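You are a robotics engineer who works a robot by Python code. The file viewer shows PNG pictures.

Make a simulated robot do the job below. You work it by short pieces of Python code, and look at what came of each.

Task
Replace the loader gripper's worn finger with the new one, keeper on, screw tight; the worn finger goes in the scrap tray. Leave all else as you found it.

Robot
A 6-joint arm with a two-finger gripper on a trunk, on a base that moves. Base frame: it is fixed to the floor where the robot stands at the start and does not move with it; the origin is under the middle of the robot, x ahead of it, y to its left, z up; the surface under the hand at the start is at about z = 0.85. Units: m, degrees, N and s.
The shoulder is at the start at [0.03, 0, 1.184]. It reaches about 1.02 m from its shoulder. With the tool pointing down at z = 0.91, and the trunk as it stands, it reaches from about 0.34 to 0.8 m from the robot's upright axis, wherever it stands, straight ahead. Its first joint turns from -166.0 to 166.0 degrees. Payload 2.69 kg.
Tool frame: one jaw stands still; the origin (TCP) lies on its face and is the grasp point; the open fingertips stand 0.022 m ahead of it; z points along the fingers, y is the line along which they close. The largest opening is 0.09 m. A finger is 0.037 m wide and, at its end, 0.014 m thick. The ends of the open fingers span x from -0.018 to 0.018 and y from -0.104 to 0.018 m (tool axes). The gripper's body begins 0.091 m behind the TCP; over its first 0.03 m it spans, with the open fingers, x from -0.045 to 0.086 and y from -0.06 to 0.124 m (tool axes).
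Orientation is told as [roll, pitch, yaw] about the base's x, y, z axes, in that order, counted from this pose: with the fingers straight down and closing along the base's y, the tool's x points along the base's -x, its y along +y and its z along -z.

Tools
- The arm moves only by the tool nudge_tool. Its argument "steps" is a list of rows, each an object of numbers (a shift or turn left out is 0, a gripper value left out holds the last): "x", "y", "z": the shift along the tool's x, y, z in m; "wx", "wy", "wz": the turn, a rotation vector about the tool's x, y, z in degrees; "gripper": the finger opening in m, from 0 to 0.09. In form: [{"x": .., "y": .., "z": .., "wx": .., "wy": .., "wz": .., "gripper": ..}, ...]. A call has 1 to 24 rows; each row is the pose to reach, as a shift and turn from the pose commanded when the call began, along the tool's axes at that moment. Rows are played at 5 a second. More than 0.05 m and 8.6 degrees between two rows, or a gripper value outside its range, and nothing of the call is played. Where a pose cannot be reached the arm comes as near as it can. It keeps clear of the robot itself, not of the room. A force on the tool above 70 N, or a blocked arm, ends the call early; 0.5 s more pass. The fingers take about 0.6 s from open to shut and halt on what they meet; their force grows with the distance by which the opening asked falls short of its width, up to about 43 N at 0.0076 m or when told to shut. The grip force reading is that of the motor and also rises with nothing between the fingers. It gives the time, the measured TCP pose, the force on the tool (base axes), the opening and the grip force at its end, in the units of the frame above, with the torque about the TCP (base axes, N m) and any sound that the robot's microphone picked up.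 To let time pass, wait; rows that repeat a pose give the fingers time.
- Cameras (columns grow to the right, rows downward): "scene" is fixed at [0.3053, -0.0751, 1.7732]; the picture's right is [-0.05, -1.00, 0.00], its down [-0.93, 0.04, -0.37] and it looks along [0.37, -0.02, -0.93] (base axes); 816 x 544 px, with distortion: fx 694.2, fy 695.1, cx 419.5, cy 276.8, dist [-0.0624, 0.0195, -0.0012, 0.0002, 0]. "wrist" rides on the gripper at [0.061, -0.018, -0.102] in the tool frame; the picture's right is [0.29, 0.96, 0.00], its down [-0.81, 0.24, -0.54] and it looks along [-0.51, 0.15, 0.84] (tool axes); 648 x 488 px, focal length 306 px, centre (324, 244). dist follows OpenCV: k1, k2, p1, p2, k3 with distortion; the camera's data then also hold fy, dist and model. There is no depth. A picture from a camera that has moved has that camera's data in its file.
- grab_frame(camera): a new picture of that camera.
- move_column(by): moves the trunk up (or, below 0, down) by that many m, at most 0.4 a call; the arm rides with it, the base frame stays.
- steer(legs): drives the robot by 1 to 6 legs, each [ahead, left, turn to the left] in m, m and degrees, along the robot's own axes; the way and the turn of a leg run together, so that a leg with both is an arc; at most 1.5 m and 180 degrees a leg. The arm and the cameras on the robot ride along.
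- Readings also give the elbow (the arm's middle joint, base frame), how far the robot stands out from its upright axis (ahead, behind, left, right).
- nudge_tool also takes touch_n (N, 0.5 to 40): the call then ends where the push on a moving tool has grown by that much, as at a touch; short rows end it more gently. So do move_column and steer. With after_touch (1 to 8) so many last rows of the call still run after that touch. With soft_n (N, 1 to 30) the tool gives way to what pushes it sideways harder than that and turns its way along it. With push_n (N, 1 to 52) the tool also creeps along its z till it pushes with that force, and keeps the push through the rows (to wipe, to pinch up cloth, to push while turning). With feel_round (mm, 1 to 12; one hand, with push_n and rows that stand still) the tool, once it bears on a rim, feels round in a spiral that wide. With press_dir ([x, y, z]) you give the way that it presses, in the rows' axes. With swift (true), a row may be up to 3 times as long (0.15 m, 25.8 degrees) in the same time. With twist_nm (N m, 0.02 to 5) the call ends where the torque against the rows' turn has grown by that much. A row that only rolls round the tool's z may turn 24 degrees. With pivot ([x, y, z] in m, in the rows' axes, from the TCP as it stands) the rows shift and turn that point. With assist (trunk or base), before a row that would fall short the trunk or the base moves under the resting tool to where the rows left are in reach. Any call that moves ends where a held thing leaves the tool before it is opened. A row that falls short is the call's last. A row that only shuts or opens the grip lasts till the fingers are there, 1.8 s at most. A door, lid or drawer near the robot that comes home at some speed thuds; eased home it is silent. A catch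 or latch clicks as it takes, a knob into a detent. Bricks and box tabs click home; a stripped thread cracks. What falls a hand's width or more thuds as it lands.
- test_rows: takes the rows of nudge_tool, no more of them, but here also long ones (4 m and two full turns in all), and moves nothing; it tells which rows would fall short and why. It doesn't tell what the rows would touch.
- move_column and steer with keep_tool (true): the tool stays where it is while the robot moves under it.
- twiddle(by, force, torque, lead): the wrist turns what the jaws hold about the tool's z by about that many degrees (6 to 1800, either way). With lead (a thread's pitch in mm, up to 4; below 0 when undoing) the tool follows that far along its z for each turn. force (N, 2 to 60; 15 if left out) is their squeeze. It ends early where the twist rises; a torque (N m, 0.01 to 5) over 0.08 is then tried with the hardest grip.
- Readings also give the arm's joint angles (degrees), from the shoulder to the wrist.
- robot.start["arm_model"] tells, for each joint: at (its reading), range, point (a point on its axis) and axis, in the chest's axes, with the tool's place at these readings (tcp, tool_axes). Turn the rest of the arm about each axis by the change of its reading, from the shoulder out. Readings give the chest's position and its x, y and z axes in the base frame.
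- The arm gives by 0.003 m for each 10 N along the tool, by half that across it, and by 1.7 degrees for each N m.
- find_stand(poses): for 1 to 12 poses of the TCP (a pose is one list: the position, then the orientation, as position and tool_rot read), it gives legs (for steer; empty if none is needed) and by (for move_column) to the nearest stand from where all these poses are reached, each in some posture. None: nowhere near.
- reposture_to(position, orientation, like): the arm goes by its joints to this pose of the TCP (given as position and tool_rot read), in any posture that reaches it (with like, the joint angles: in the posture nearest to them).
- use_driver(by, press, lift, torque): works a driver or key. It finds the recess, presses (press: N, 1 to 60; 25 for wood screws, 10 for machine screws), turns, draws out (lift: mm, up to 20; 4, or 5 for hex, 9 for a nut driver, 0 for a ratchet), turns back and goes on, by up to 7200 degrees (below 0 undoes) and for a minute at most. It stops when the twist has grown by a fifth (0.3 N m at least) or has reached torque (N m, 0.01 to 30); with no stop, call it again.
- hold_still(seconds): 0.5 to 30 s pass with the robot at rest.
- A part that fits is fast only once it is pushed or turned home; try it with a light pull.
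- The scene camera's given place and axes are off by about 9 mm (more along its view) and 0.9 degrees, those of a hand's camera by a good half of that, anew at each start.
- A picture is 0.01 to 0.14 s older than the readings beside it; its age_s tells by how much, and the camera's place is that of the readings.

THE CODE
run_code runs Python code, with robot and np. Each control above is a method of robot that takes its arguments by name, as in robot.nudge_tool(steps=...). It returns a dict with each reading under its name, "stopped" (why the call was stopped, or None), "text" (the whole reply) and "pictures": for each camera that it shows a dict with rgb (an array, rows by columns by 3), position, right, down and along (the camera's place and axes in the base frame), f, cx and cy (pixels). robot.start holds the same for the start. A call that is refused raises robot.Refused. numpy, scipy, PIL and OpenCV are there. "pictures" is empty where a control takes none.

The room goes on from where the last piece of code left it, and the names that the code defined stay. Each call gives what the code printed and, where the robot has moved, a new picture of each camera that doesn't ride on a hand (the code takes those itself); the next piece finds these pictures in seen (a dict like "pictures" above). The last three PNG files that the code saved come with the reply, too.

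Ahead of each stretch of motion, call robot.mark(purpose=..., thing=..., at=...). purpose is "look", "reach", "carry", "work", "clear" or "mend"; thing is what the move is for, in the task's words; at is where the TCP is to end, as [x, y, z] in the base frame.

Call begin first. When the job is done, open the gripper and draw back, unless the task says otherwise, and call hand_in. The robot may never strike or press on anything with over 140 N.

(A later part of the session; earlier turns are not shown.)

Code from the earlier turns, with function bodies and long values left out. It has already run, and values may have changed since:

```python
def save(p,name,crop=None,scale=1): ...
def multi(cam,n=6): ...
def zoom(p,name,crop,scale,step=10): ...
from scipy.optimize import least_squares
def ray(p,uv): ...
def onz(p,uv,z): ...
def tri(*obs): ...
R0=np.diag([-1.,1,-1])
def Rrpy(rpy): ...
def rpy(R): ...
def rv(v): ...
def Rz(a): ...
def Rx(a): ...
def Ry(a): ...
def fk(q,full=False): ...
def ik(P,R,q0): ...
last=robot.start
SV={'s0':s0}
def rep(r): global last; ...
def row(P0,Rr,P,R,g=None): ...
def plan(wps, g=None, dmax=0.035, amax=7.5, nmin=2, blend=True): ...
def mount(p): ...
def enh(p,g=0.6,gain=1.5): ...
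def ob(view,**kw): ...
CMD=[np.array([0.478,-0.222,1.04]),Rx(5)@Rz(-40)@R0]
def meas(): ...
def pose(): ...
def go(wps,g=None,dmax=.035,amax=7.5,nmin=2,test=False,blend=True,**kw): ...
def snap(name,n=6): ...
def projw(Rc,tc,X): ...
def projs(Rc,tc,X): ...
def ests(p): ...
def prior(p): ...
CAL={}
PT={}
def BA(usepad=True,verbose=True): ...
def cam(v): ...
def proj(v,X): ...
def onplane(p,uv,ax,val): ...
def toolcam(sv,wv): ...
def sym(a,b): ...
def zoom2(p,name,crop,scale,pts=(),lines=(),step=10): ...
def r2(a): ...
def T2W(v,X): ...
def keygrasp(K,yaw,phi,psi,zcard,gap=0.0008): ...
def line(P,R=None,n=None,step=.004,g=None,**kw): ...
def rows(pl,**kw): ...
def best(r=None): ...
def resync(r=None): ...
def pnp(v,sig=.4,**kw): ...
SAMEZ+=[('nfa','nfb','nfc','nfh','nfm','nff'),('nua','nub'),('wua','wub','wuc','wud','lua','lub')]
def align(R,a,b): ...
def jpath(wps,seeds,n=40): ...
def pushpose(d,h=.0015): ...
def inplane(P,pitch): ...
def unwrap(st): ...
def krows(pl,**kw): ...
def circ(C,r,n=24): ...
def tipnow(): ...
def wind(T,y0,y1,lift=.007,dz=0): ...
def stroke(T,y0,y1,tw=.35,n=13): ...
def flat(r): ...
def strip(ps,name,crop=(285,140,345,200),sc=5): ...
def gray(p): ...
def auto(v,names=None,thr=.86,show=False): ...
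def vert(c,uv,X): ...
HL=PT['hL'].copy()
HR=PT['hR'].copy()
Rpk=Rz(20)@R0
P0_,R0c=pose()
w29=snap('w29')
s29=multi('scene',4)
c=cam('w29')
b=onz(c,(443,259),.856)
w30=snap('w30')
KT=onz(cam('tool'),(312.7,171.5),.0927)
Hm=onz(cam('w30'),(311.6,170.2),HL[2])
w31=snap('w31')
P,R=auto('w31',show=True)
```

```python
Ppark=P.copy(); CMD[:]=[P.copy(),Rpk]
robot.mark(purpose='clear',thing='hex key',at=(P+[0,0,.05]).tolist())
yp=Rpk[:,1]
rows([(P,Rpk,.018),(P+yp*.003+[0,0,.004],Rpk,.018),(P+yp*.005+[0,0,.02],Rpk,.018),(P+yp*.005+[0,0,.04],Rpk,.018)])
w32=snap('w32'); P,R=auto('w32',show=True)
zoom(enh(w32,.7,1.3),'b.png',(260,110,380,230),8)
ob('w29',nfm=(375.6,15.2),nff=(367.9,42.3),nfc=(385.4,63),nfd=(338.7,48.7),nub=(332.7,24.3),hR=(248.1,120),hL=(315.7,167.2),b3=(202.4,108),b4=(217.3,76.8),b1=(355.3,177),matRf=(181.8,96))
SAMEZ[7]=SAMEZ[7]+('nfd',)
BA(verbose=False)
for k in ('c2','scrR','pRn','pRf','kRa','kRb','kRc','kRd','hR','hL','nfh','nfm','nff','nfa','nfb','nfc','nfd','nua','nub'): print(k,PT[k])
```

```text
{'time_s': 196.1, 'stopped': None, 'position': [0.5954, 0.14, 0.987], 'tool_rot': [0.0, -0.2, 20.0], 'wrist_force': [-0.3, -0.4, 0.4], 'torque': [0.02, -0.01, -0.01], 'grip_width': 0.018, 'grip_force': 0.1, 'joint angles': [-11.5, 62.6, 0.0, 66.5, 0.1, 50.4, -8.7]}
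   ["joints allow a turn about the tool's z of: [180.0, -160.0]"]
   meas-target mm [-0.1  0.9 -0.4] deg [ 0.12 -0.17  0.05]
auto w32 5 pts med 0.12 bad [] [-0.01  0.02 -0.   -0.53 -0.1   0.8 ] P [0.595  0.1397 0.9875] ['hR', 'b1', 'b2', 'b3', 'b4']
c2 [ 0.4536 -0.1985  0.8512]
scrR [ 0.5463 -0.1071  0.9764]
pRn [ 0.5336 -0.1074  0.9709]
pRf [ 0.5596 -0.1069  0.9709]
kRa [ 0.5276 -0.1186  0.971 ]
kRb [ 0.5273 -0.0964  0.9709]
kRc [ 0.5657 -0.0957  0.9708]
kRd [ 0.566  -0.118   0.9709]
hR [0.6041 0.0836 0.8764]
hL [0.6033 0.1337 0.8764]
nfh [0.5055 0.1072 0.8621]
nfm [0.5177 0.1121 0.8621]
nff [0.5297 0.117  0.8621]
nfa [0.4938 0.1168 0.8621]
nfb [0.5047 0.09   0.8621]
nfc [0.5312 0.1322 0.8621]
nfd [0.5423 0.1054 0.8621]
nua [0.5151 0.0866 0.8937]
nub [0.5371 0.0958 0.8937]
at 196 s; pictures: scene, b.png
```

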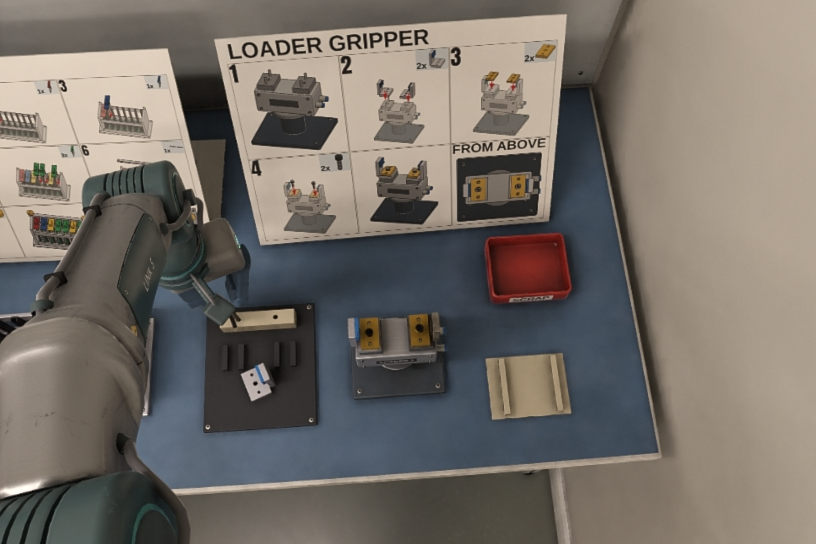

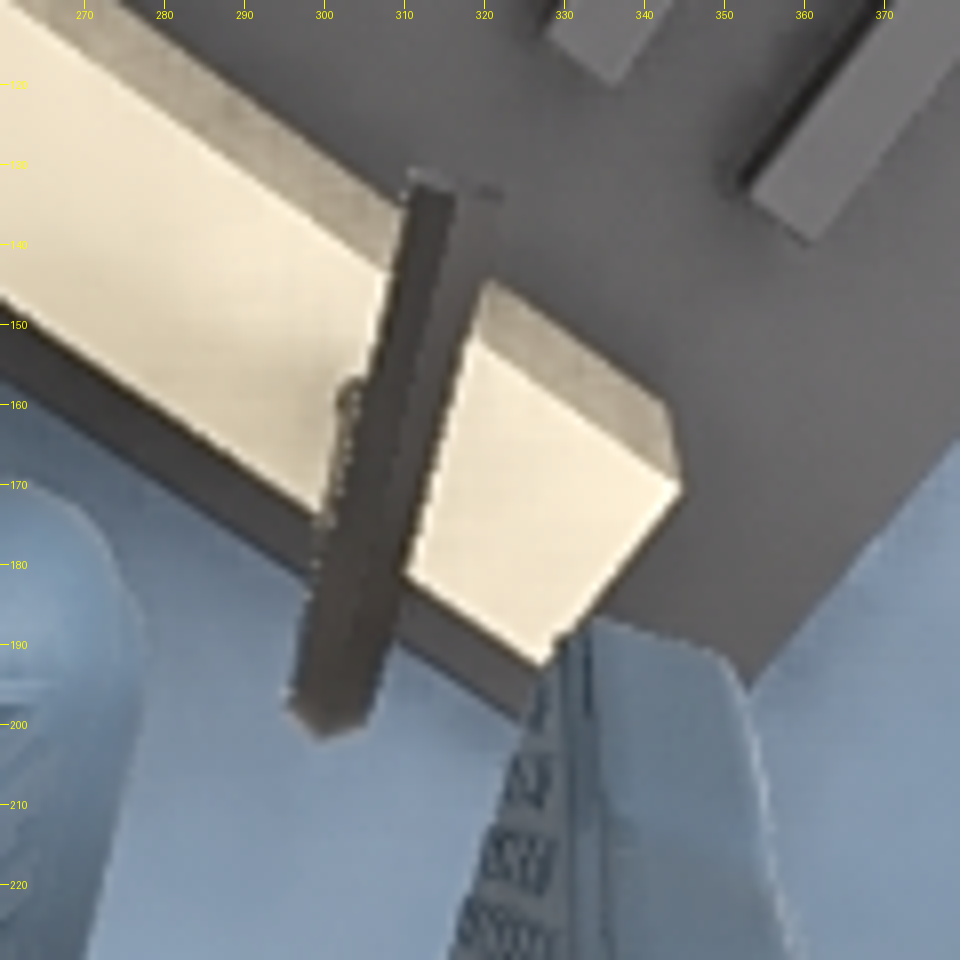

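```python
CMD[0]=P.copy()
LY=0.85; SC=np.array([.5466,-.10715,.9709])   # middle of the keeper's top
def L(v): return SC+Rz(LY)@np.array(v,float)
PHI=10.5
Rkp=Rz(LY)@Ry(-PHI)@Rz(-90)@R0
Pkp=L([.0192,0,0])-Rkp@np.array([-.004,0,.022-.004]); print(Pkp)
robot.mark(purpose='reach',thing='keeper',at=Pkp.tolist())
pre=Pkp+Rkp[:,1]*.002-Rkp[:,2]*.012
go([(np.array([.585,.07,1.05]),Rz(-15)@R0),(pre-Rkp[:,2]*.055+[0,.005,0],Rkp),(pre,Rkp)],g=.048,dmax=.025,amax=8)
w33=snap('w33'); P,R=auto('w33',show=True); print(R.T@(L([.0192,0,0])-P))
save(w33,'a.png',scale=2)
```

```text
[ 0.5625 -0.1029  0.9886]
{'time_s': 200.8, 'stopped': None, 'position': [0.5615, -0.103, 1.0002], 'tool_rot': [10.3, 0.0, -89.3], 'wrist_force': [0.3, 0.7, 0.5], 'torque': [-0.01, -0.03, 0.0], 'grip_width': 0.0478, 'grip_force': 0.0, 'joint angles': [9.7, 52.2, 0.0, 88.2, 3.9, 29.3, 76.4]}
   ["joints allow a turn about the tool's z of: [90.0, -250.0]"]
   meas-cmd mm [-0.7 -0.1 -0.6] deg [-0.    0.2  -0.15]
auto w33 5 pts med 0.65 bad [] [0.04 0.05 0.   0.77 0.03 0.47] P [ 0.5627 -0.1017  1.001 ] ['c1', 'c4', 'kRd', 'r1c', 'r1d']
[-0.0052 -0.0024  0.0302]
at 201 s; pictures: scene, a.png
```

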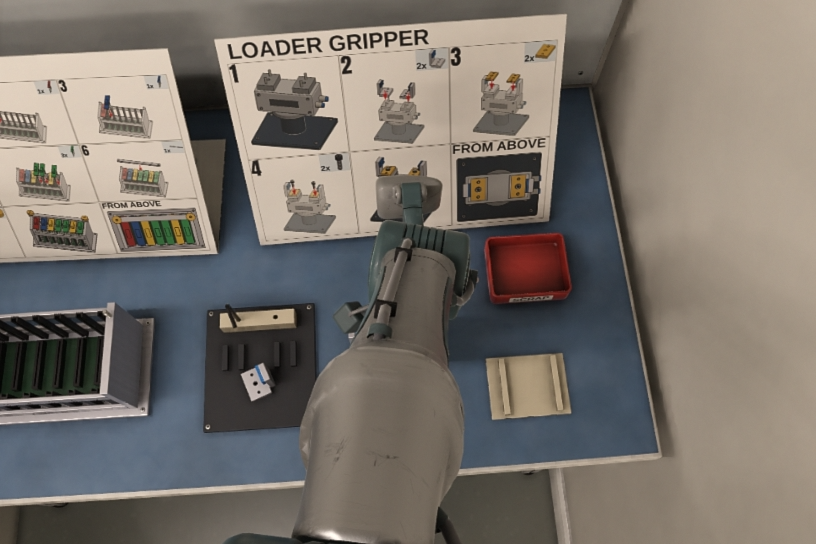

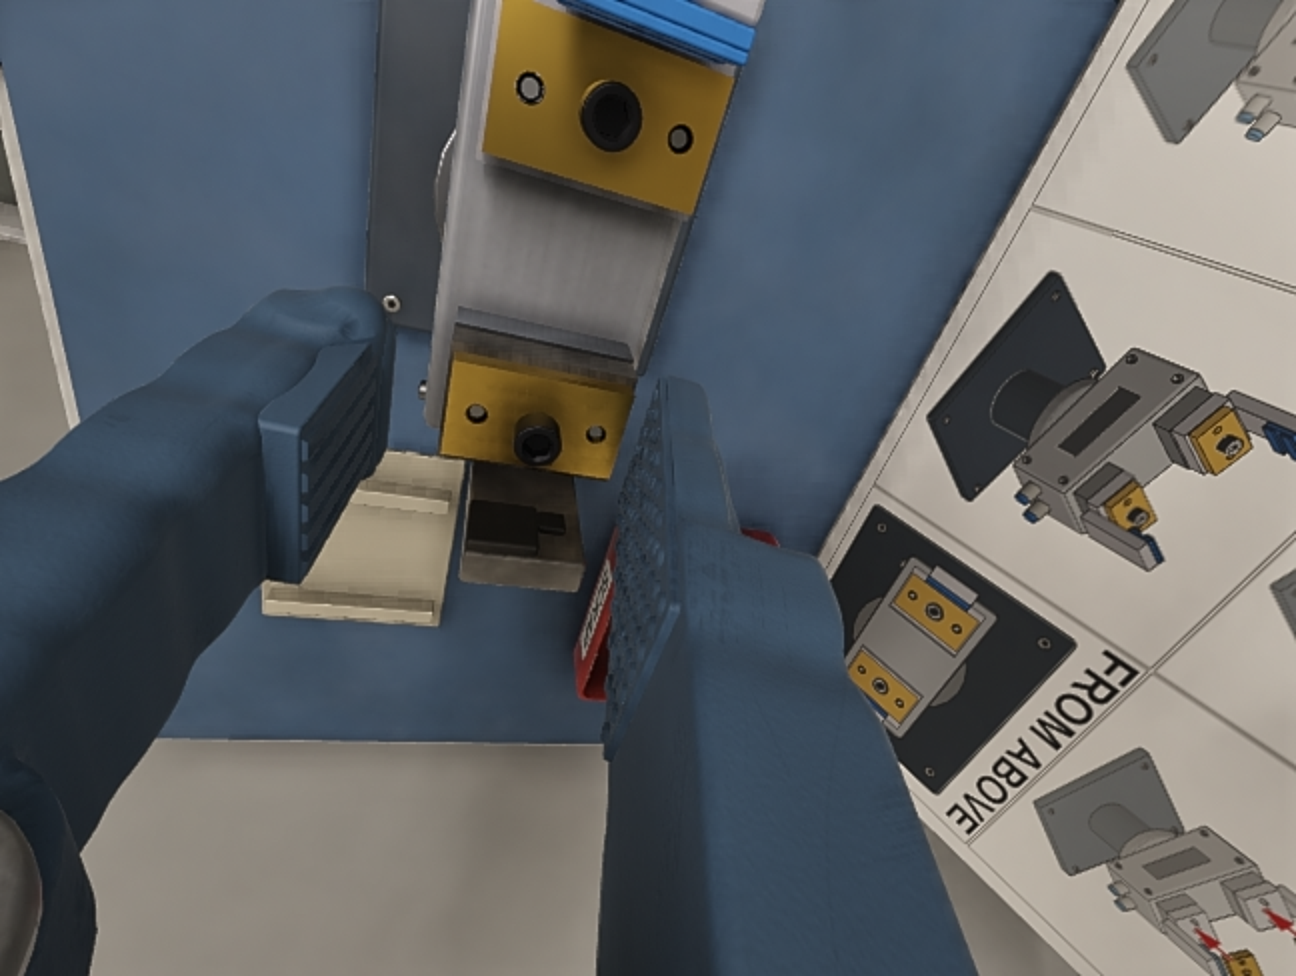

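```python
zoom2(enh(w33,.7,1.4),'a.png',(185,140,335,305),8,pts=proj('w33',[PT[k] for k in ('kRa','kRb','kRc','kRd','pRn','pRf','wua','wub','wuc','wud','plateR')]))
zoom2(enh(w33,.7,1.4),'b.png',(230,0,390,120),8,pts=proj('w33',[PT[k] for k in ('kLa','kLc','kLd','pLn','pLf','scrL')]))
zoom2(enh(w33,.8,1.1),'c.png',(120,215,240,320),8,pts=proj('w33',[PT[k] for k in ('c1','c3','c4','r1c','r1d','r2a','r2b','r2c','r2d')]))
```

```text
at 201 s; pictures: a.png, b.png, c.png
```

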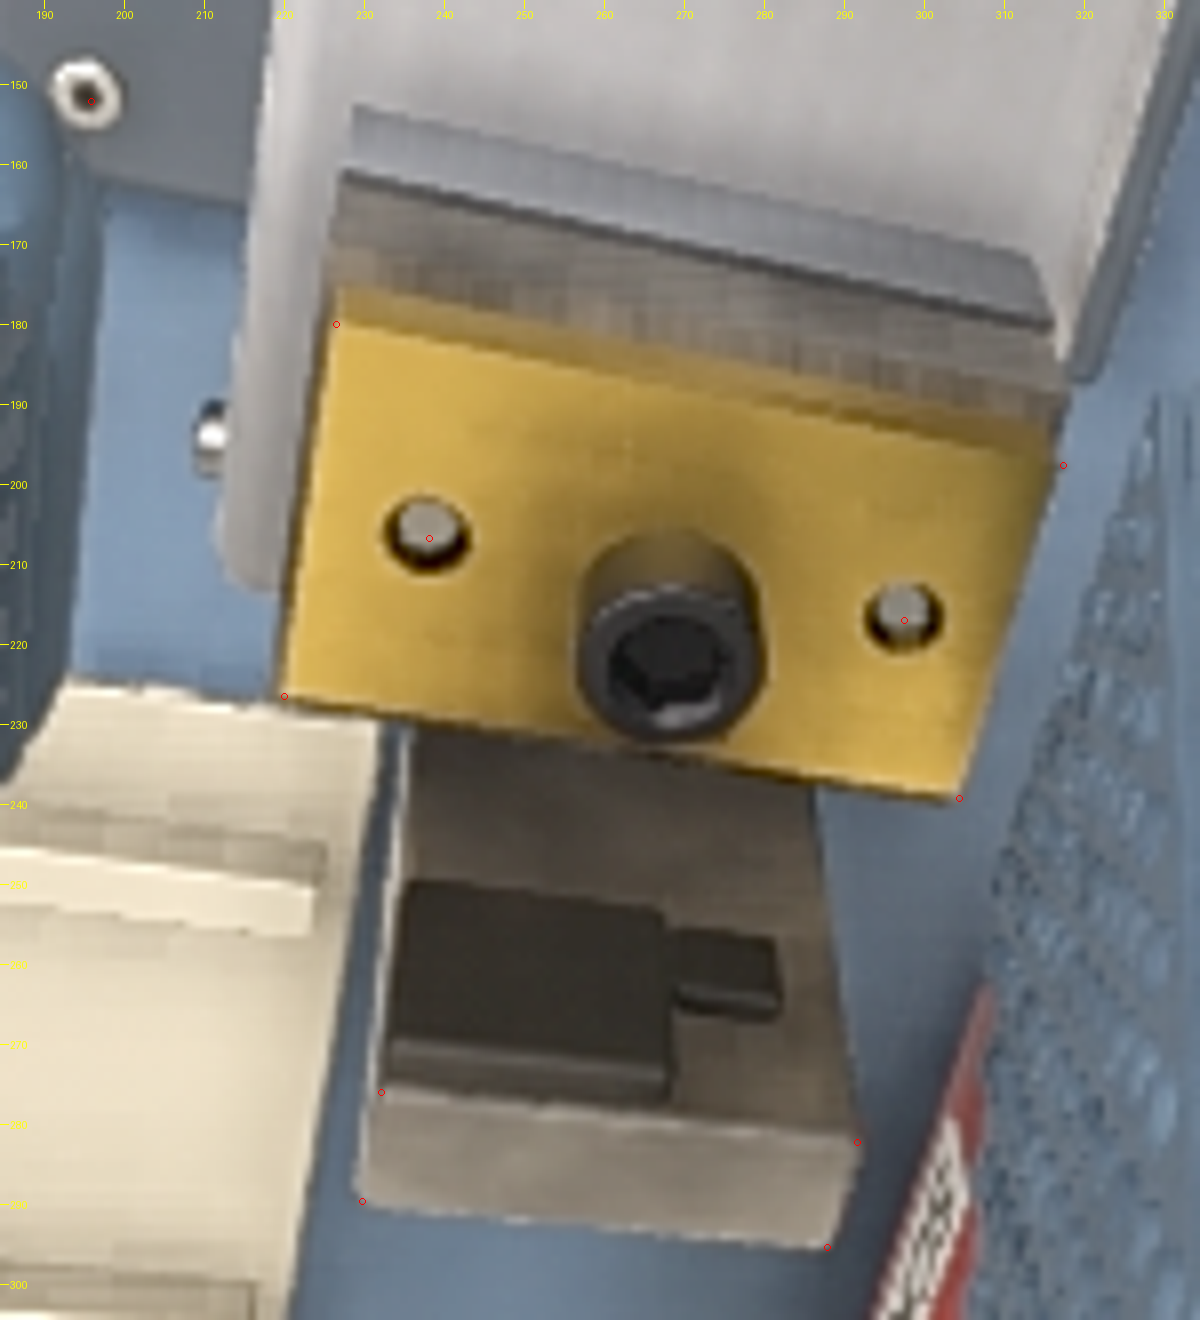

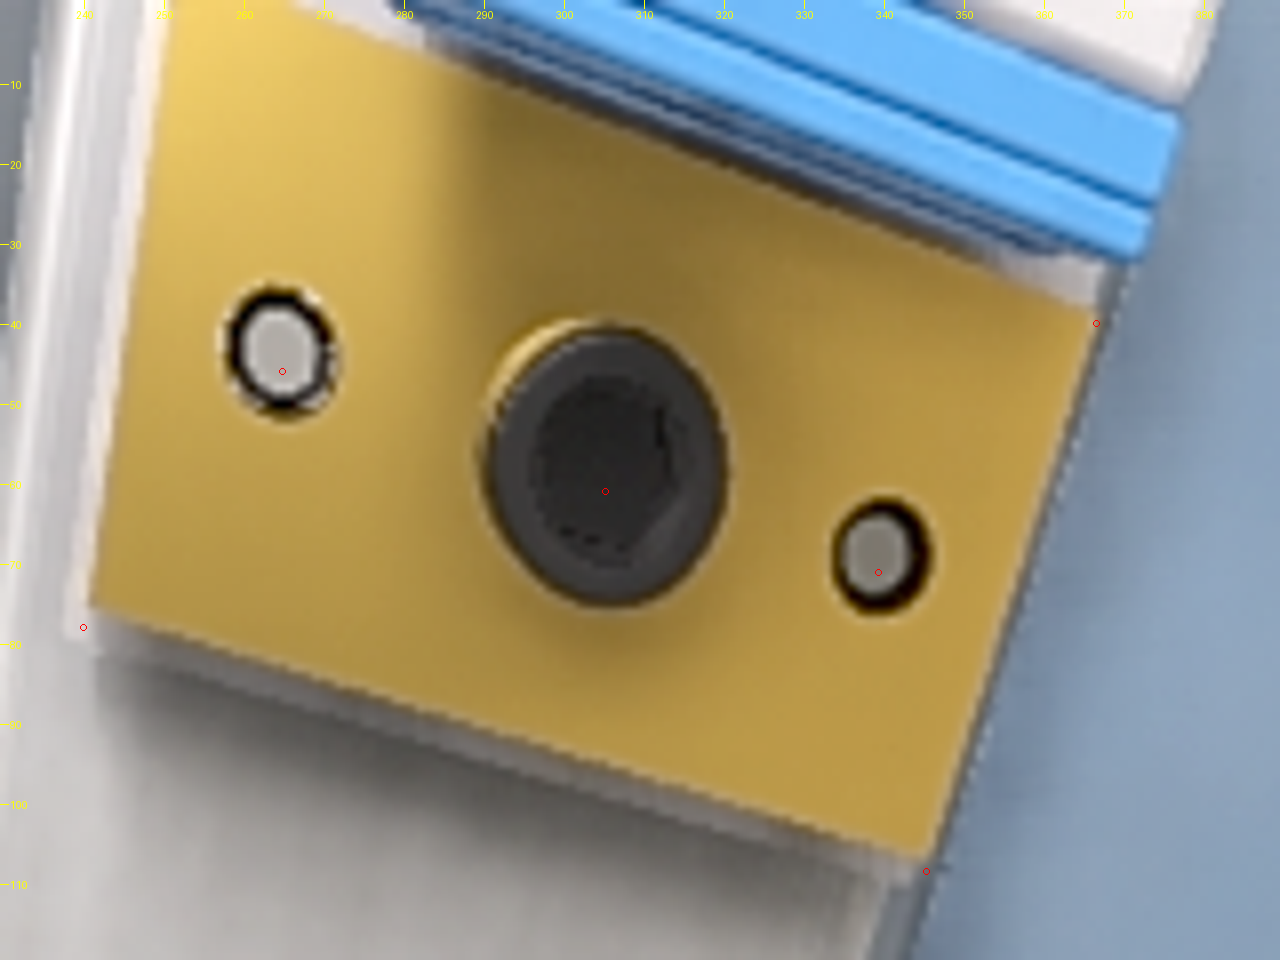

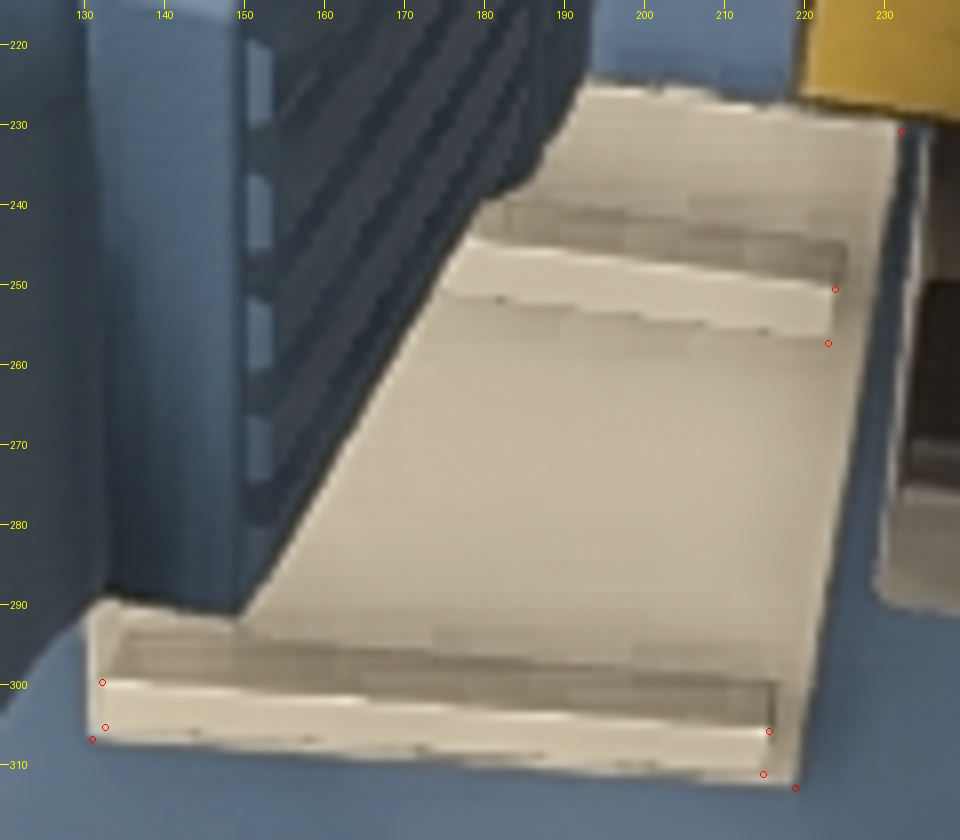

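```python
ob('w33',kRa=(219.5,226.3),kRb=(226.4,180),kRc=(317,197.5),kRd=(304.6,239.3),pRn=(237.9,206.3),pRf=(297.5,216.7),wua=(228.8,290),wub=(231.6,275.3),wuc=(288,295.7),wud=(292.3,281.7),plateR=(195.2,151.3),
  kLa=(240.6,75.2),kLd=(345.2,106.2),kLc=(366.8,38.1),pLn=(264.5,43.6),pLf=(339.8,69),scrL=(305.6,57.7),c1=(130.4,307),c4=(219,313),r1c=(223.7,250.3),r1d=(223,256.7),r2a=(132.2,299.7),r2c=(215.8,305.6))
BA()
for k in ('c2','scrR','pRn','pRf','kRa','kRb','kRc','kRd','wua','wub','wuc','wud','hR','hL'): print(k,PT[k])
SC=np.mean([PT[k] for k in ('kRa','kRb','kRc','kRd','pRn','pRf')],0); print(SC)
P,R=CAL['T']['w33']; print(R.T@(L([.0192,0,0])-P),R.T@(L([-.0192,0,0])-P))
c=cam('w33'); a=vert(c,(227,175.3),PT['kRb']); print(a,[Rz(-LY)@(onz(c,uv,a[2])-SC) for uv in [(225.3,170),(319,189.5)]],'pin top',vert(c,(238,205),PT['pRn']),'head',vert(c,(268.2,222.8),SC))
```

```text
w0 rms 0.28 [('kLd', array([-1.4, -0.4]))]
w1 rms 0.23 []
w10 rms 0.12 []
w11 rms 0.35 []
w19 rms 0.19 []
w2 rms 0.24 []
w20 rms 0.24 []
w29 rms 0.11 []
w3 rms 0.24 []
w33 rms 0.20 []
w4 rms 0.17 []
w5 rms 0.19 []
w6 rms 0.20 []
w7 rms 0.16 []
w8 rms 0.24 []
s rms 0.18 []
pad 0.01458201963607772 -0.04365820839421755 [-1.   0.2  1.1 -2.2 -0.8  1.3 -2.1 -1.4]
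mount [-0.18  0.22  0.03 -0.71  2.02  9.13] [0.06 0.07 0.09 0.32 0.23 0.91] scene [ -0.87   0.46   0.52   3.72 -15.38  -4.32] cost 107.33100455366228
w0 [array([0.8, 0.7, 0.1]), array([-0.8,  0.4,  0.4]), array([0.8, 0.7, 0.1])] [-0.01  0.01 -0.08]
w1 [array([-0.2,  0. ,  0. ]), array([-0.2,  0.9,  0.1]), array([-0.3,  0.3,  1.2])] [-0.04 -0.03 -0.06]
w10 [array([ 0.5,  0.5, -0.6]), array([-0.7,  0.4, -0.4]), array([ 0.3,  0.3, -0. ])] [ 0.03 -0.    0.05]
w11 [array([ 0.4,  1.2, -0.8]), array([-1.3,  0. , -0.9]), array([ 0.7, -0.8,  0.5])] [-0.18  0.09 -0.31]
w19 [array([ 0.4,  0.6, -0.3]), array([-0.2,  0.2, -0.2]), array([-0.6, -0.9, -1. ])] [-0.03  0.02 -0.07]
w2 [array([0.1, 0.2, 1.4]), array([-0.4,  0.2, -0.9]), array([-0.4,  1.2,  1.4])] [ 0.12  0.05 -0.2 ]
w20 [array([ 0.3, -0.9,  0.6]), array([-1.1, -0.9, -0.1]), array([-0.4, -0.9,  0.3])] [ 0.03 -0.01  0.01]
w29 [array([0.4, 0.3, 0.4]), array([-0.9,  0.5, -0.4]), array([-0. , -1.7, -0.5])] [ 0.14 -0.15  0.09]
w3 [array([0.2, 0.6, 0. ]), array([-0.3, -0.6, -0.6]), array([-0.5,  1.4,  1.9])] [-0.03 -0.18 -0.05]
w33 [array([1.2, 0.7, 0.2]), array([ 0.4, -1.7, -0.4]), array([ 0.4,  0.7, -0.3])] [ 0.02  0.14 -0.07]
w4 [array([ 0.2, -0. ,  0.7]), array([-1. , -0.5,  0. ]), array([-0.4, -0.3,  0.4])] [0.01 0.02 0.02]
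w5 [array([ 0.7,  0.9, -0.7]), array([-0.9, -1.7,  0.7]), array([-0.1, -0.4, -0. ])] [ 0.01 -0.03  0.04]
w6 [array([-0.2,  0.7,  0.7]), array([ 0.4, -0.8, -0. ]), array([-0.4,  0.5,  0.9])] [-0.08 -0.49  0.22]
w7 [array([ 1. ,  0.2, -0.8]), array([-0.5, -0.3,  0.6]), array([ 1. ,  0.2, -0.8])] [0.05 0.01 0.07]
w8 [array([ 0.9, -0.4,  1. ]), array([ 1. , -1. ,  0.2]), array([ 0.6, -0.6,  1.1])] [-0.23  0.23 -0.09]
c2 [ 0.4536 -0.1984  0.8511]
scrR [ 0.5463 -0.107   0.9762]
pRn [ 0.5335 -0.1073  0.9709]
pRf [ 0.5595 -0.1069  0.971 ]
kRa [ 0.5275 -0.1185  0.971 ]
kRb [ 0.5273 -0.0964  0.971 ]
kRc [ 0.5655 -0.0957  0.9709]
kRd [ 0.5659 -0.118   0.971 ]
wua [ 0.535  -0.1299  0.9979]
wub [ 0.535  -0.1227  0.9977]
wuc [ 0.5585 -0.1297  0.9979]
wud [ 0.5584 -0.1222  0.9977]
hR [0.6039 0.0838 0.8764]
hL [0.6031 0.1338 0.8764]
[ 0.5465 -0.1072  0.971 ]
[-0.0047 -0.0024  0.0295] [-0.0047 -0.0401  0.0226]
[ 0.5273 -0.0964  0.9667] [array([-0.02  ,  0.0131, -0.0043]), array([ 0.02  ,  0.0131, -0.0043])] pin top [ 0.5335 -0.1073  0.9697] head [ 0.5461 -0.1073  0.9802]
at 201 s; pictures: none, as the robot has not moved
```

```python
ZT=.0232; YP=-.0006
CMD[:]=[P.copy(),Rkp]
Pkp=L([.01915,0,0])-Rkp@np.array([-.004,YP,ZT-.004]); yk=Rkp[:,1]; zk_=Rkp[:,2]
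r=rows([(Pkp+yk*.0015-zk_*.006,Rkp,.044),(Pkp+yk*.0015-zk_*.002,Rkp,.044),(Pkp+yk*.001,Rkp,.044),(Pkp+yk*.0003,Rkp,.044)],touch_n=4)
w34=snap('w34'); LOAD=['kLa','kLc','kLd','pLn','pLf','kRa','kRb','kRc','kRd','pRn','pRf','plateR','c1','c4','r1c','r2c','wua','wuc']
P,R=auto('w34',LOAD,show=True); print(R.T@(L([.01915,0,0])-P),R.T@(L([-.01915,0,0])-P))
zoom(enh(w34,.7,1.4),'a.png',(170,140,350,305),7)
```

```text
{'time_s': 201.9, 'stopped': None, 'position': [0.5611, -0.1031, 0.99], 'tool_rot': [10.9, 0.1, -89.3], 'wrist_force': [-0.6, 0.5, 0.4], 'torque': [0.0, -0.01, -0.03], 'grip_width': 0.0442, 'grip_force': 0.0, 'joint angles': [9.7, 53.0, 0.0, 88.4, 4.3, 27.8, 76.0]}
   ["joints allow a turn about the tool's z of: [90.0, -250.0]"]
   meas-target mm [-1.1  0.2 -0.1] deg [ 0.14 -0.35 -0.08]
auto w34 10 pts med 0.10 bad [] [-0.09  0.06 -0.01  0.65  0.11  0.57] P [ 0.5625 -0.1026  0.9905] ['kLa', 'pLn', 'pLf', 'kRd', 'pRn', 'pRf', 'c1', 'c4', 'r1c', 'r2c']
[-0.0044 -0.0006  0.0198] [-0.0044 -0.0383  0.0126]
at 202 s; pictures: scene, a.png
```

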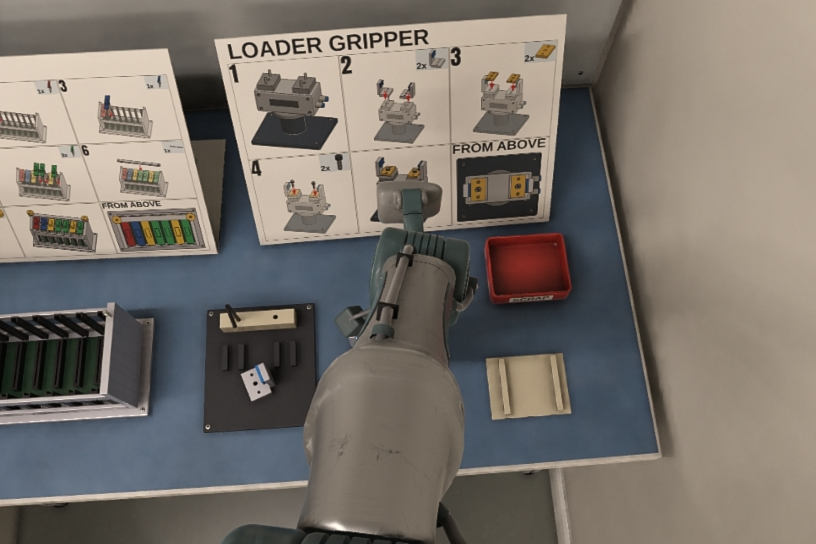

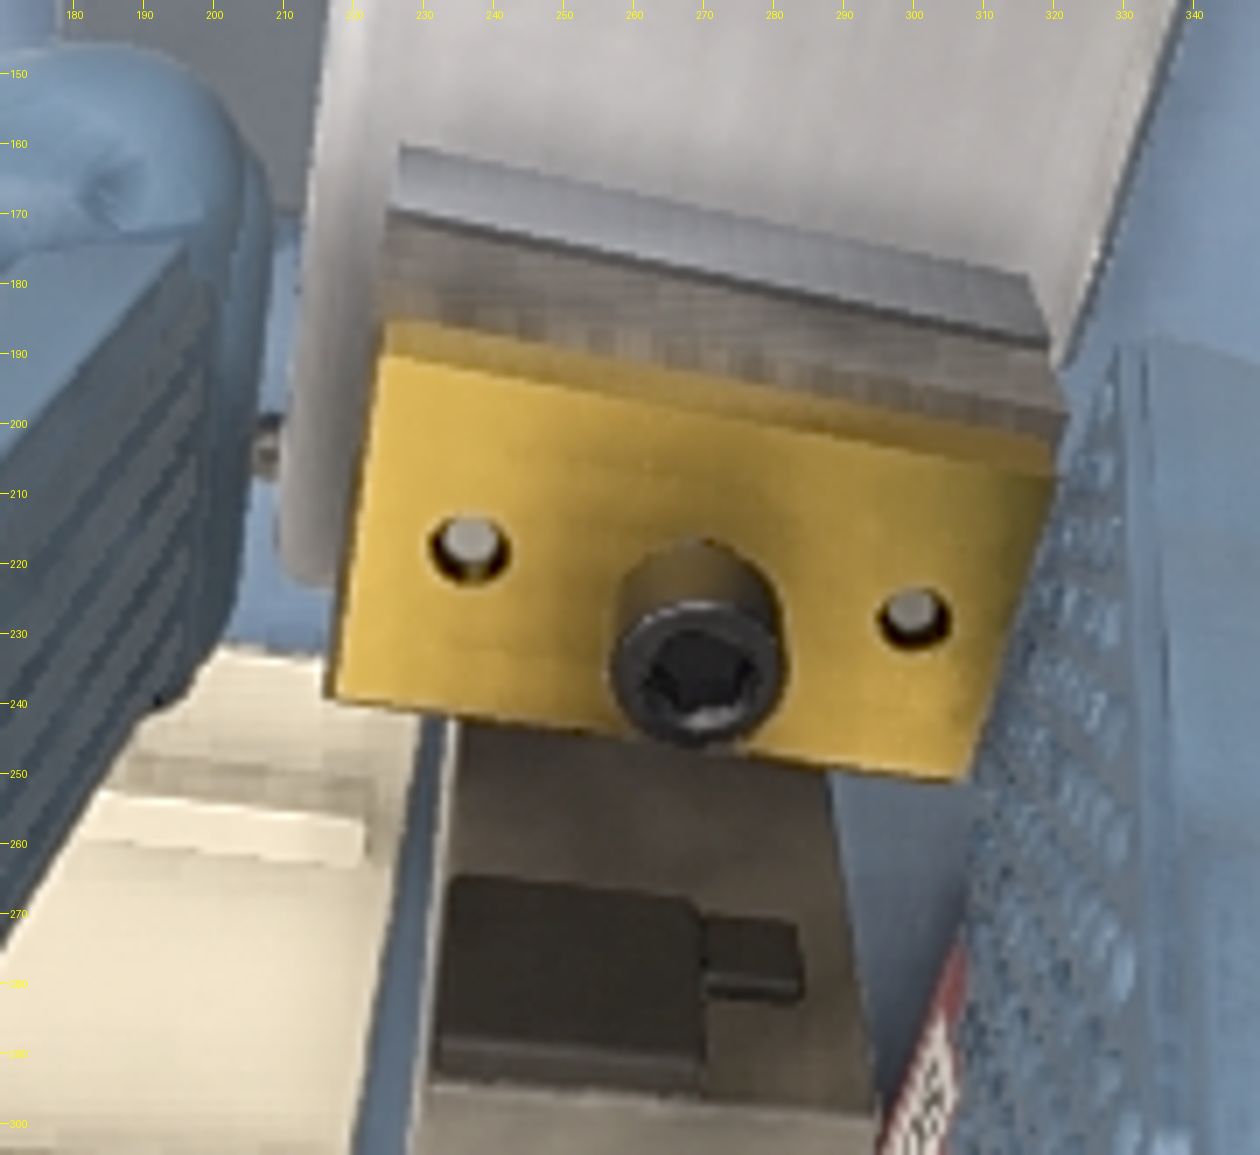

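```python
CMD[:]=[P.copy(),R.copy()]; Rc=R.copy(); Q=P+[0,0,-.0004]
rows([(Q,Rc,.0335),(Q,Rc,.0335)])
w35=snap('w35',4); zoom(enh(w35,.7,1.4),'a.png',(170,140,350,305),7)
```

```text
{'time_s': 202.9, 'stopped': None, 'position': [0.5612, -0.1029, 0.9901], 'tool_rot': [10.5, 0.1, -89.3], 'wrist_force': [-2.1, 1.0, 2.1], 'torque': [-0.02, 0.1, -0.03], 'grip_width': 0.0371, 'grip_force': 17.6, 'joint angles': [9.7, 53.2, 0.0, 88.1, 4.2, 28.3, 76.1]}
   ["joints allow a turn about the tool's z of: [90.0, -250.0]"]
   meas-target mm [-0.6  0.6  0.3] deg [ 0.03  0.24 -0.08]
at 203 s; pictures: scene, a.png
```

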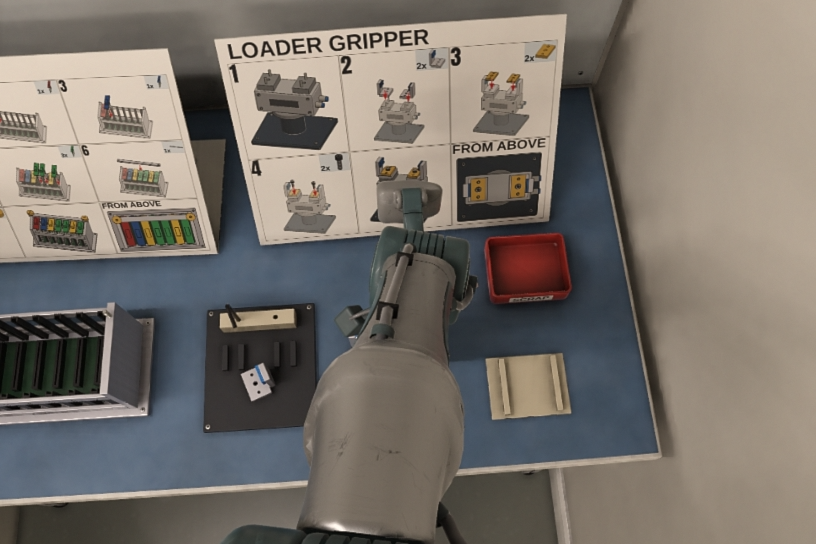

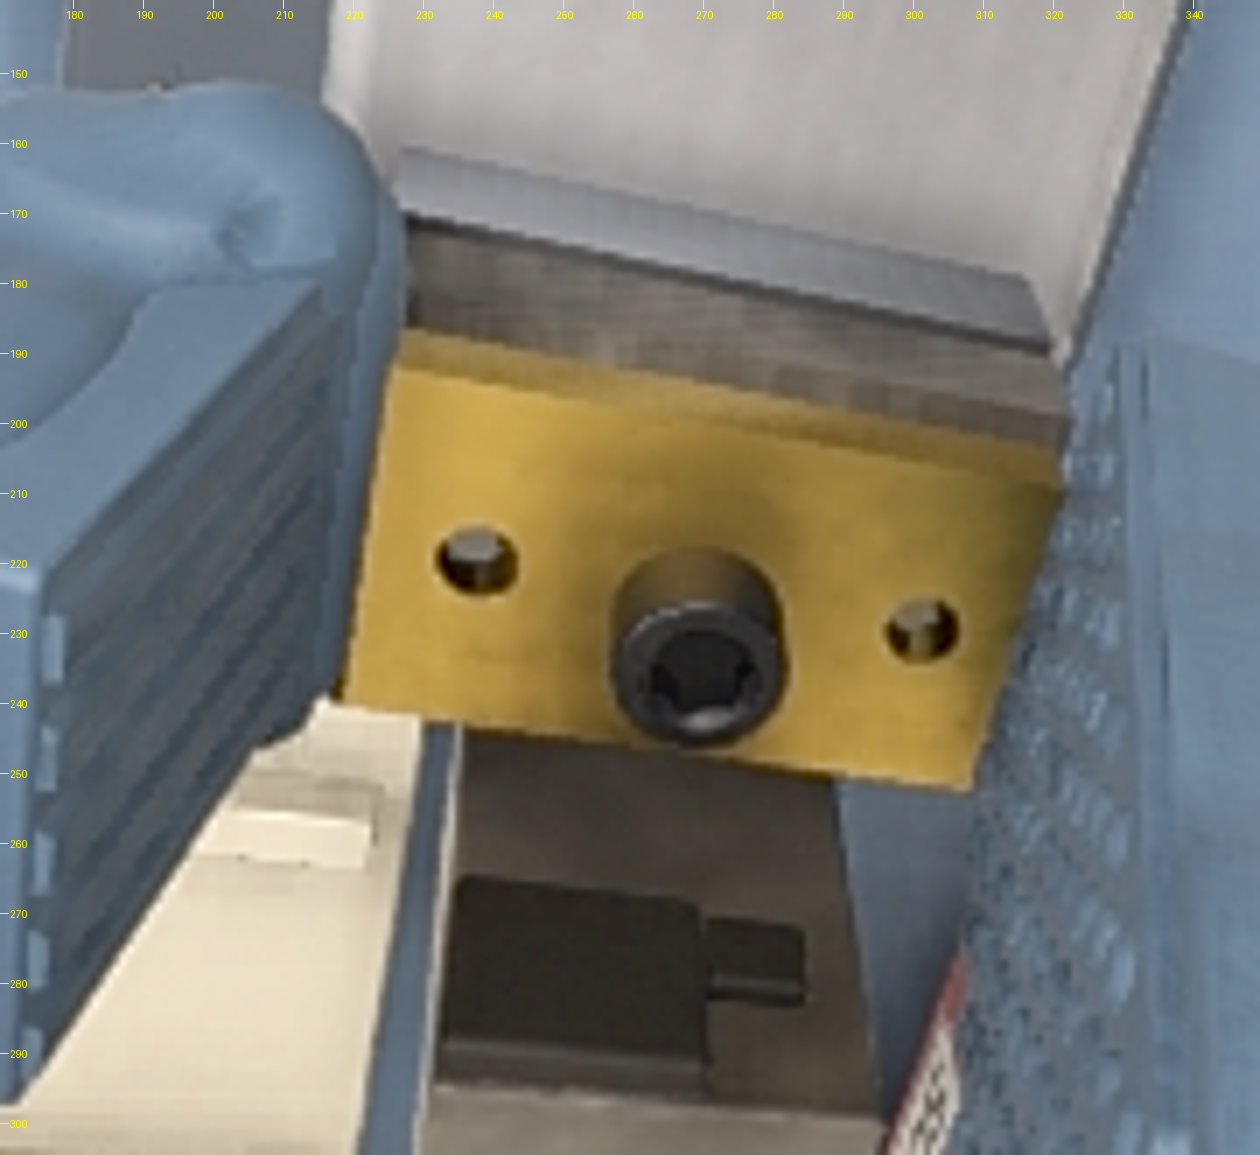

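```python
robot.mark(purpose='carry',thing='keeper',at=(HR+[0,0,.0043]+(Pkp-SC)).tolist())
rows([(Q+[-.0003,0,d],Rc) for d in (.001,.003,.005,.007)],touch_n=7)
w36=snap('w36',4); zoom(enh(w36,.7,1.4),'a.png',(170,140,350,305),7)
rep(robot.hold_still(seconds=2))
w37=snap('w37',4); zoom(enh(w37,.7,1.4),'b.png',(170,140,350,305),7)
```

```text
{'time_s': 204.2, 'stopped': None, 'position': [0.5621, -0.1037, 0.997], 'tool_rot': [10.7, 0.1, -89.3], 'wrist_force': [-0.2, 0.7, -1.4], 'torque': [0.04, 0.01, 0.01], 'grip_width': 0.0371, 'grip_force': 18.0, 'joint angles': [9.7, 52.4, 0.0, 88.4, 4.3, 28.5, 76.0]}
   ["joints allow a turn about the tool's z of: [90.0, -250.0]"]
   meas-target mm [ 0.6 -0.2 -0.1] deg [ 0.07  0.03 -0.05]
{'time_s': 206.2, 'stopped': None, 'position': [0.5622, -0.1037, 0.9969], 'tool_rot': [10.7, 0.1, -89.3], 'wrist_force': [0.6, 0.1, -0.3], 'torque': [-0.03, 0.02, 0.02], 'grip_width': 0.0371, 'grip_force': 17.8, 'joint angles': [9.7, 52.4, 0.0, 88.4, 4.3, 28.5, 76.0]}
   ['mean force: [-0.12, -0.13, -0.45]']
at 206 s; pictures: scene, a.png, b.png
```

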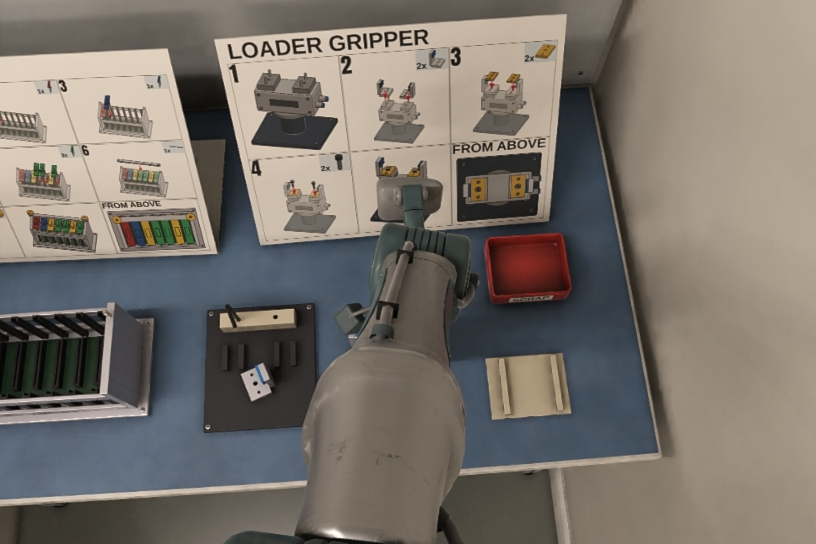

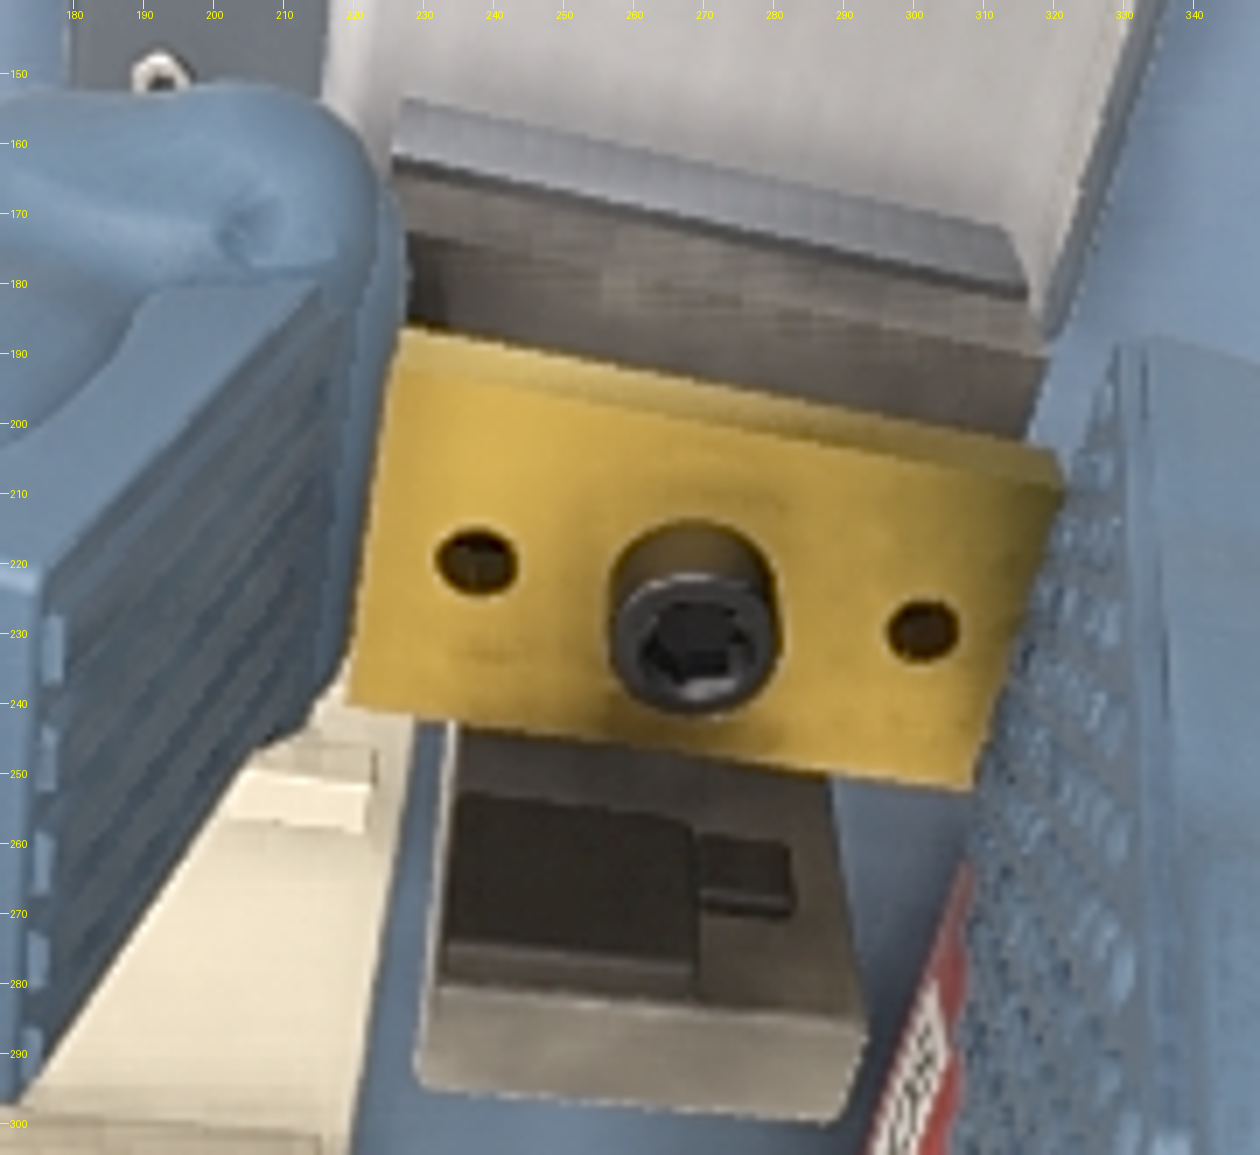

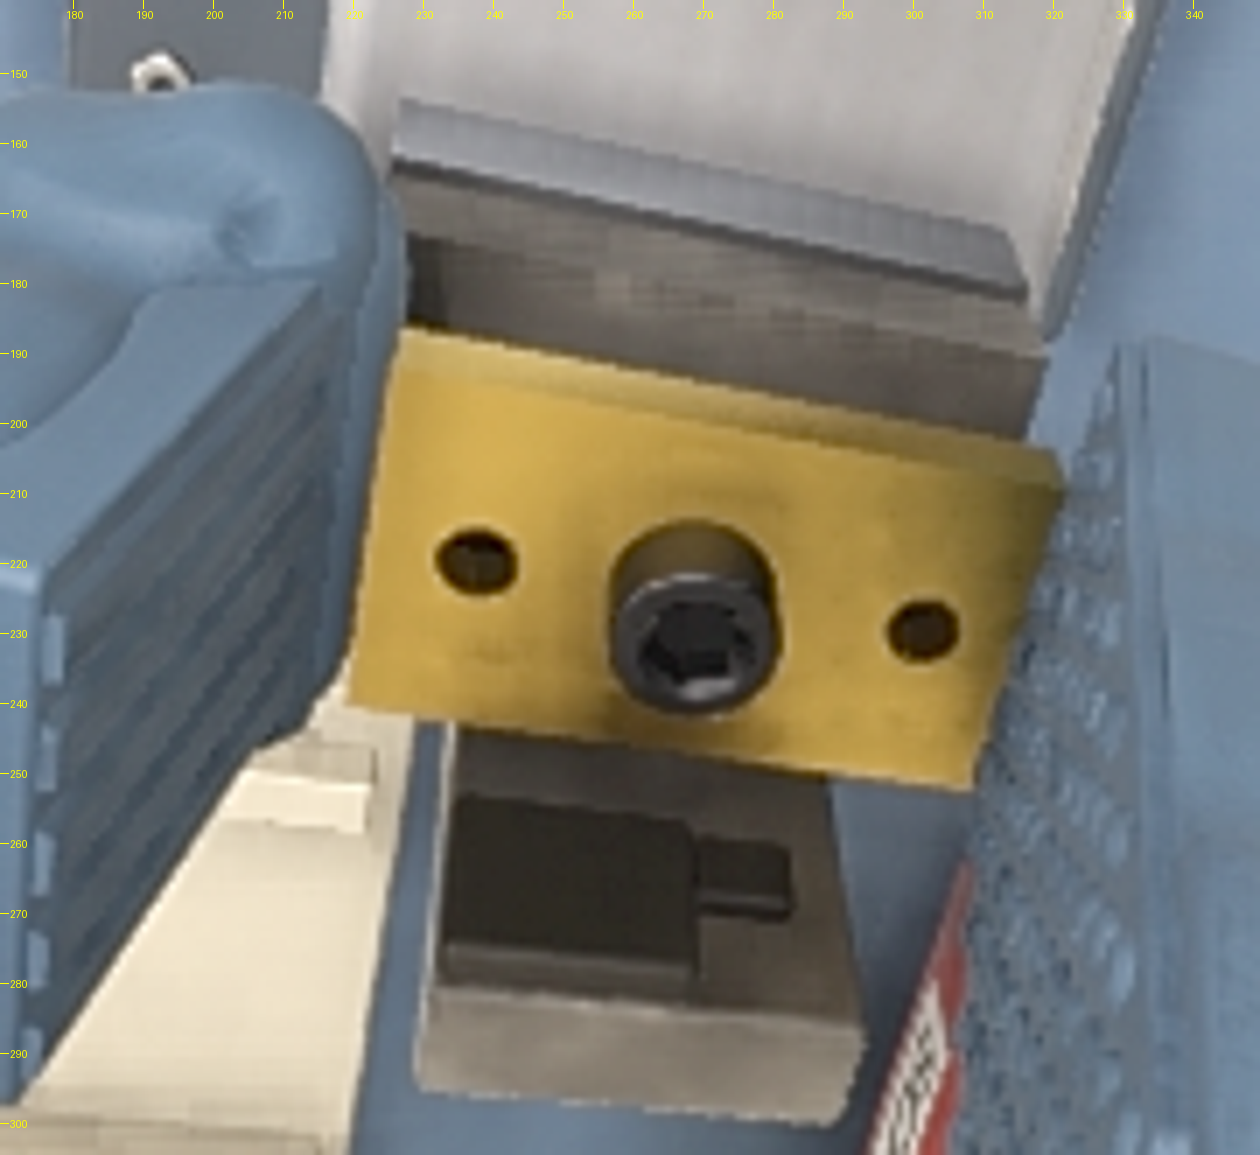

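```python
KM=dict(a=(-.01915,-.0111,0),b=(-.01915,.0111,0),c=(.01915,.0111,0),d=(.01915,-.0111,0),n=(-.013,0,0),f=(.013,0,0),b0=(-.01915,.0111,-.0042),c0=(.01915,.0111,-.0042),h=(0,0,.0056))
def inhand(M,obs,p0,R0_,sp=1.5,sr=1.5):
    X=np.array([M[k] for k in obs],float); uv=np.array(list(obs.values()))
    def f(x): return np.r_[((proj('tool',p0+x[3:]/1e3+X@(R0_@rv(x[:3])).T)-uv)/.35).ravel(),x[:3]/sr,x[3:]/sp]
    s=least_squares(f,np.zeros(6)); print('inhand',s.x.round(2),'sd',np.sqrt(np.diag(np.linalg.inv(s.jac.T@s.jac))).round(2),'res',(s.fun[:-6]*.35).round(1))
    return p0+s.x[3:]/1e3,R0_@rv(s.x[:3])
P34,R34=CAL['T']['w34']
print('before grip'); inhand(KM,dict(a=(217,239),b=(223.7,190),c=(320.6,207.6),d=(307,251.3),n=(236.4,218),f=(300.1,228),b0=(224.7,185),c0=(319.3,202.7)),R34.T@(SC-P34),R34.T@Rz(LY))
kp,kR=inhand(KM,dict(a=(218.6,240),b=(225.2,192),c=(321.6,209.3),d=(308,252.7),n=(237.6,219.9),f=(301.4,229.5),b0=(226.6,186.3),c0=(320,204.3)),R34.T@(SC-P34),R34.T@Rz(LY))
LOADS=['kLa','kLc','kLd','pLn','pLf','plateR','c1','c4','r1c','r2c']
P,R=auto('w37',LOADS); print('keeper-SC',(P+R@kp-SC)*1e3)
CMD[:]=[P.copy(),R.copy()]; Rc=R.copy()
K=lambda X:(np.array(X)-Rc@kp,Rc)
rows([K(L([0,0,.010])),K(L([0,.0003,.0128])),K(L([0,.002,.016])),K(L([0,.005,.024]))],touch_n=5)
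assert not last['stopped']
go([K(L([.004,.008,.06])),K([.595,.02,1.025]),K(HR+[0,0,.09]),K(HR+[0,0,.0042+.0117+.008])],dmax=.02)
w38=snap('w38'); P,R=auto('w38',show=True); print('keeper-HR',(P+R@kp-HR)*1e3)
save(w38,'a.png',scale=2)
s38=multi('scene',6); SV['s38']=s38; zoom(enh(s38,.8,1.3),'c.png',(340,295,460,400),8)
```

```text
before grip
inhand [-0.78  0.01 -0.01 -0.21 -0.1   0.23] sd [0.64 0.62 0.3  0.18 0.06 0.31] res [ 0.1 -0.  -0.  -0.3  0.4 -0.   0.  -0.2  0.1  0.1 -0.2  0.1 -0.2  0.1 -0.1  0.2]
inhand [-0.54 -0.32  0.01 -0.9   0.5   0.48] sd [0.63 0.61 0.31 0.18 0.06 0.31] res [ 0.1  0.2  0.1 -0.5  0.3  0.  -0.  -0.3  0.3 -0.3 -0.5  0.1 -0.5  0.6  0.2  0.3]
auto w37 5 pts med 0.15 bad [] [ 0.01  0.    0.06  0.05 -0.1   0.75] P [ 0.5629 -0.1029  0.9976] 
keeper-SC [ 0.9714 -1.2096  6.7314]
{'time_s': 207.5, 'stopped': None, 'position': [0.5616, -0.0968, 1.0131], 'tool_rot': [10.7, 0.1, -89.3], 'wrist_force': [0.8, 0.5, -0.5], 'torque': [0.01, -0.01, 0.02], 'grip_width': 0.0371, 'grip_force': 17.7, 'joint angles': [9.1, 50.6, 0.0, 89.1, 3.8, 29.6, 77.0]}
   ["joints allow a turn about the tool's z of: [90.0, -250.0]"]
   meas-target mm [ 0.   0.8 -2.1] deg [-0.06  0.01  0.01]
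{'time_s': 212.2, 'stopped': None, 'position': [0.6181, 0.088, 0.9183], 'tool_rot': [10.7, 0.0, -89.3], 'wrist_force': [-0.5, -0.7, 0.1], 'torque': [0.01, 0.02, 0.01], 'grip_width': 0.0371, 'grip_force': 17.7, 'joint angles': [-7.5, 66.3, 0.0, 72.2, -2.4, 30.6, 98.7]}
   ["joints allow a turn about the tool's z of: [70.0, -270.0]"]
   meas-cmd mm [-1.2 -1.4 -2. ] deg [-0.12  0.06 -0.07]
auto w38 2 pts med 0.07 bad [] [ 0.02 -0.   -0.08  0.37  0.88  0.11] P [0.6186 0.0893 0.9187] ['b2', 'nfh']
keeper-HR [-0.7315 -0.1527 22.3465]
at 212 s; pictures: scene, a.png, c.png
```

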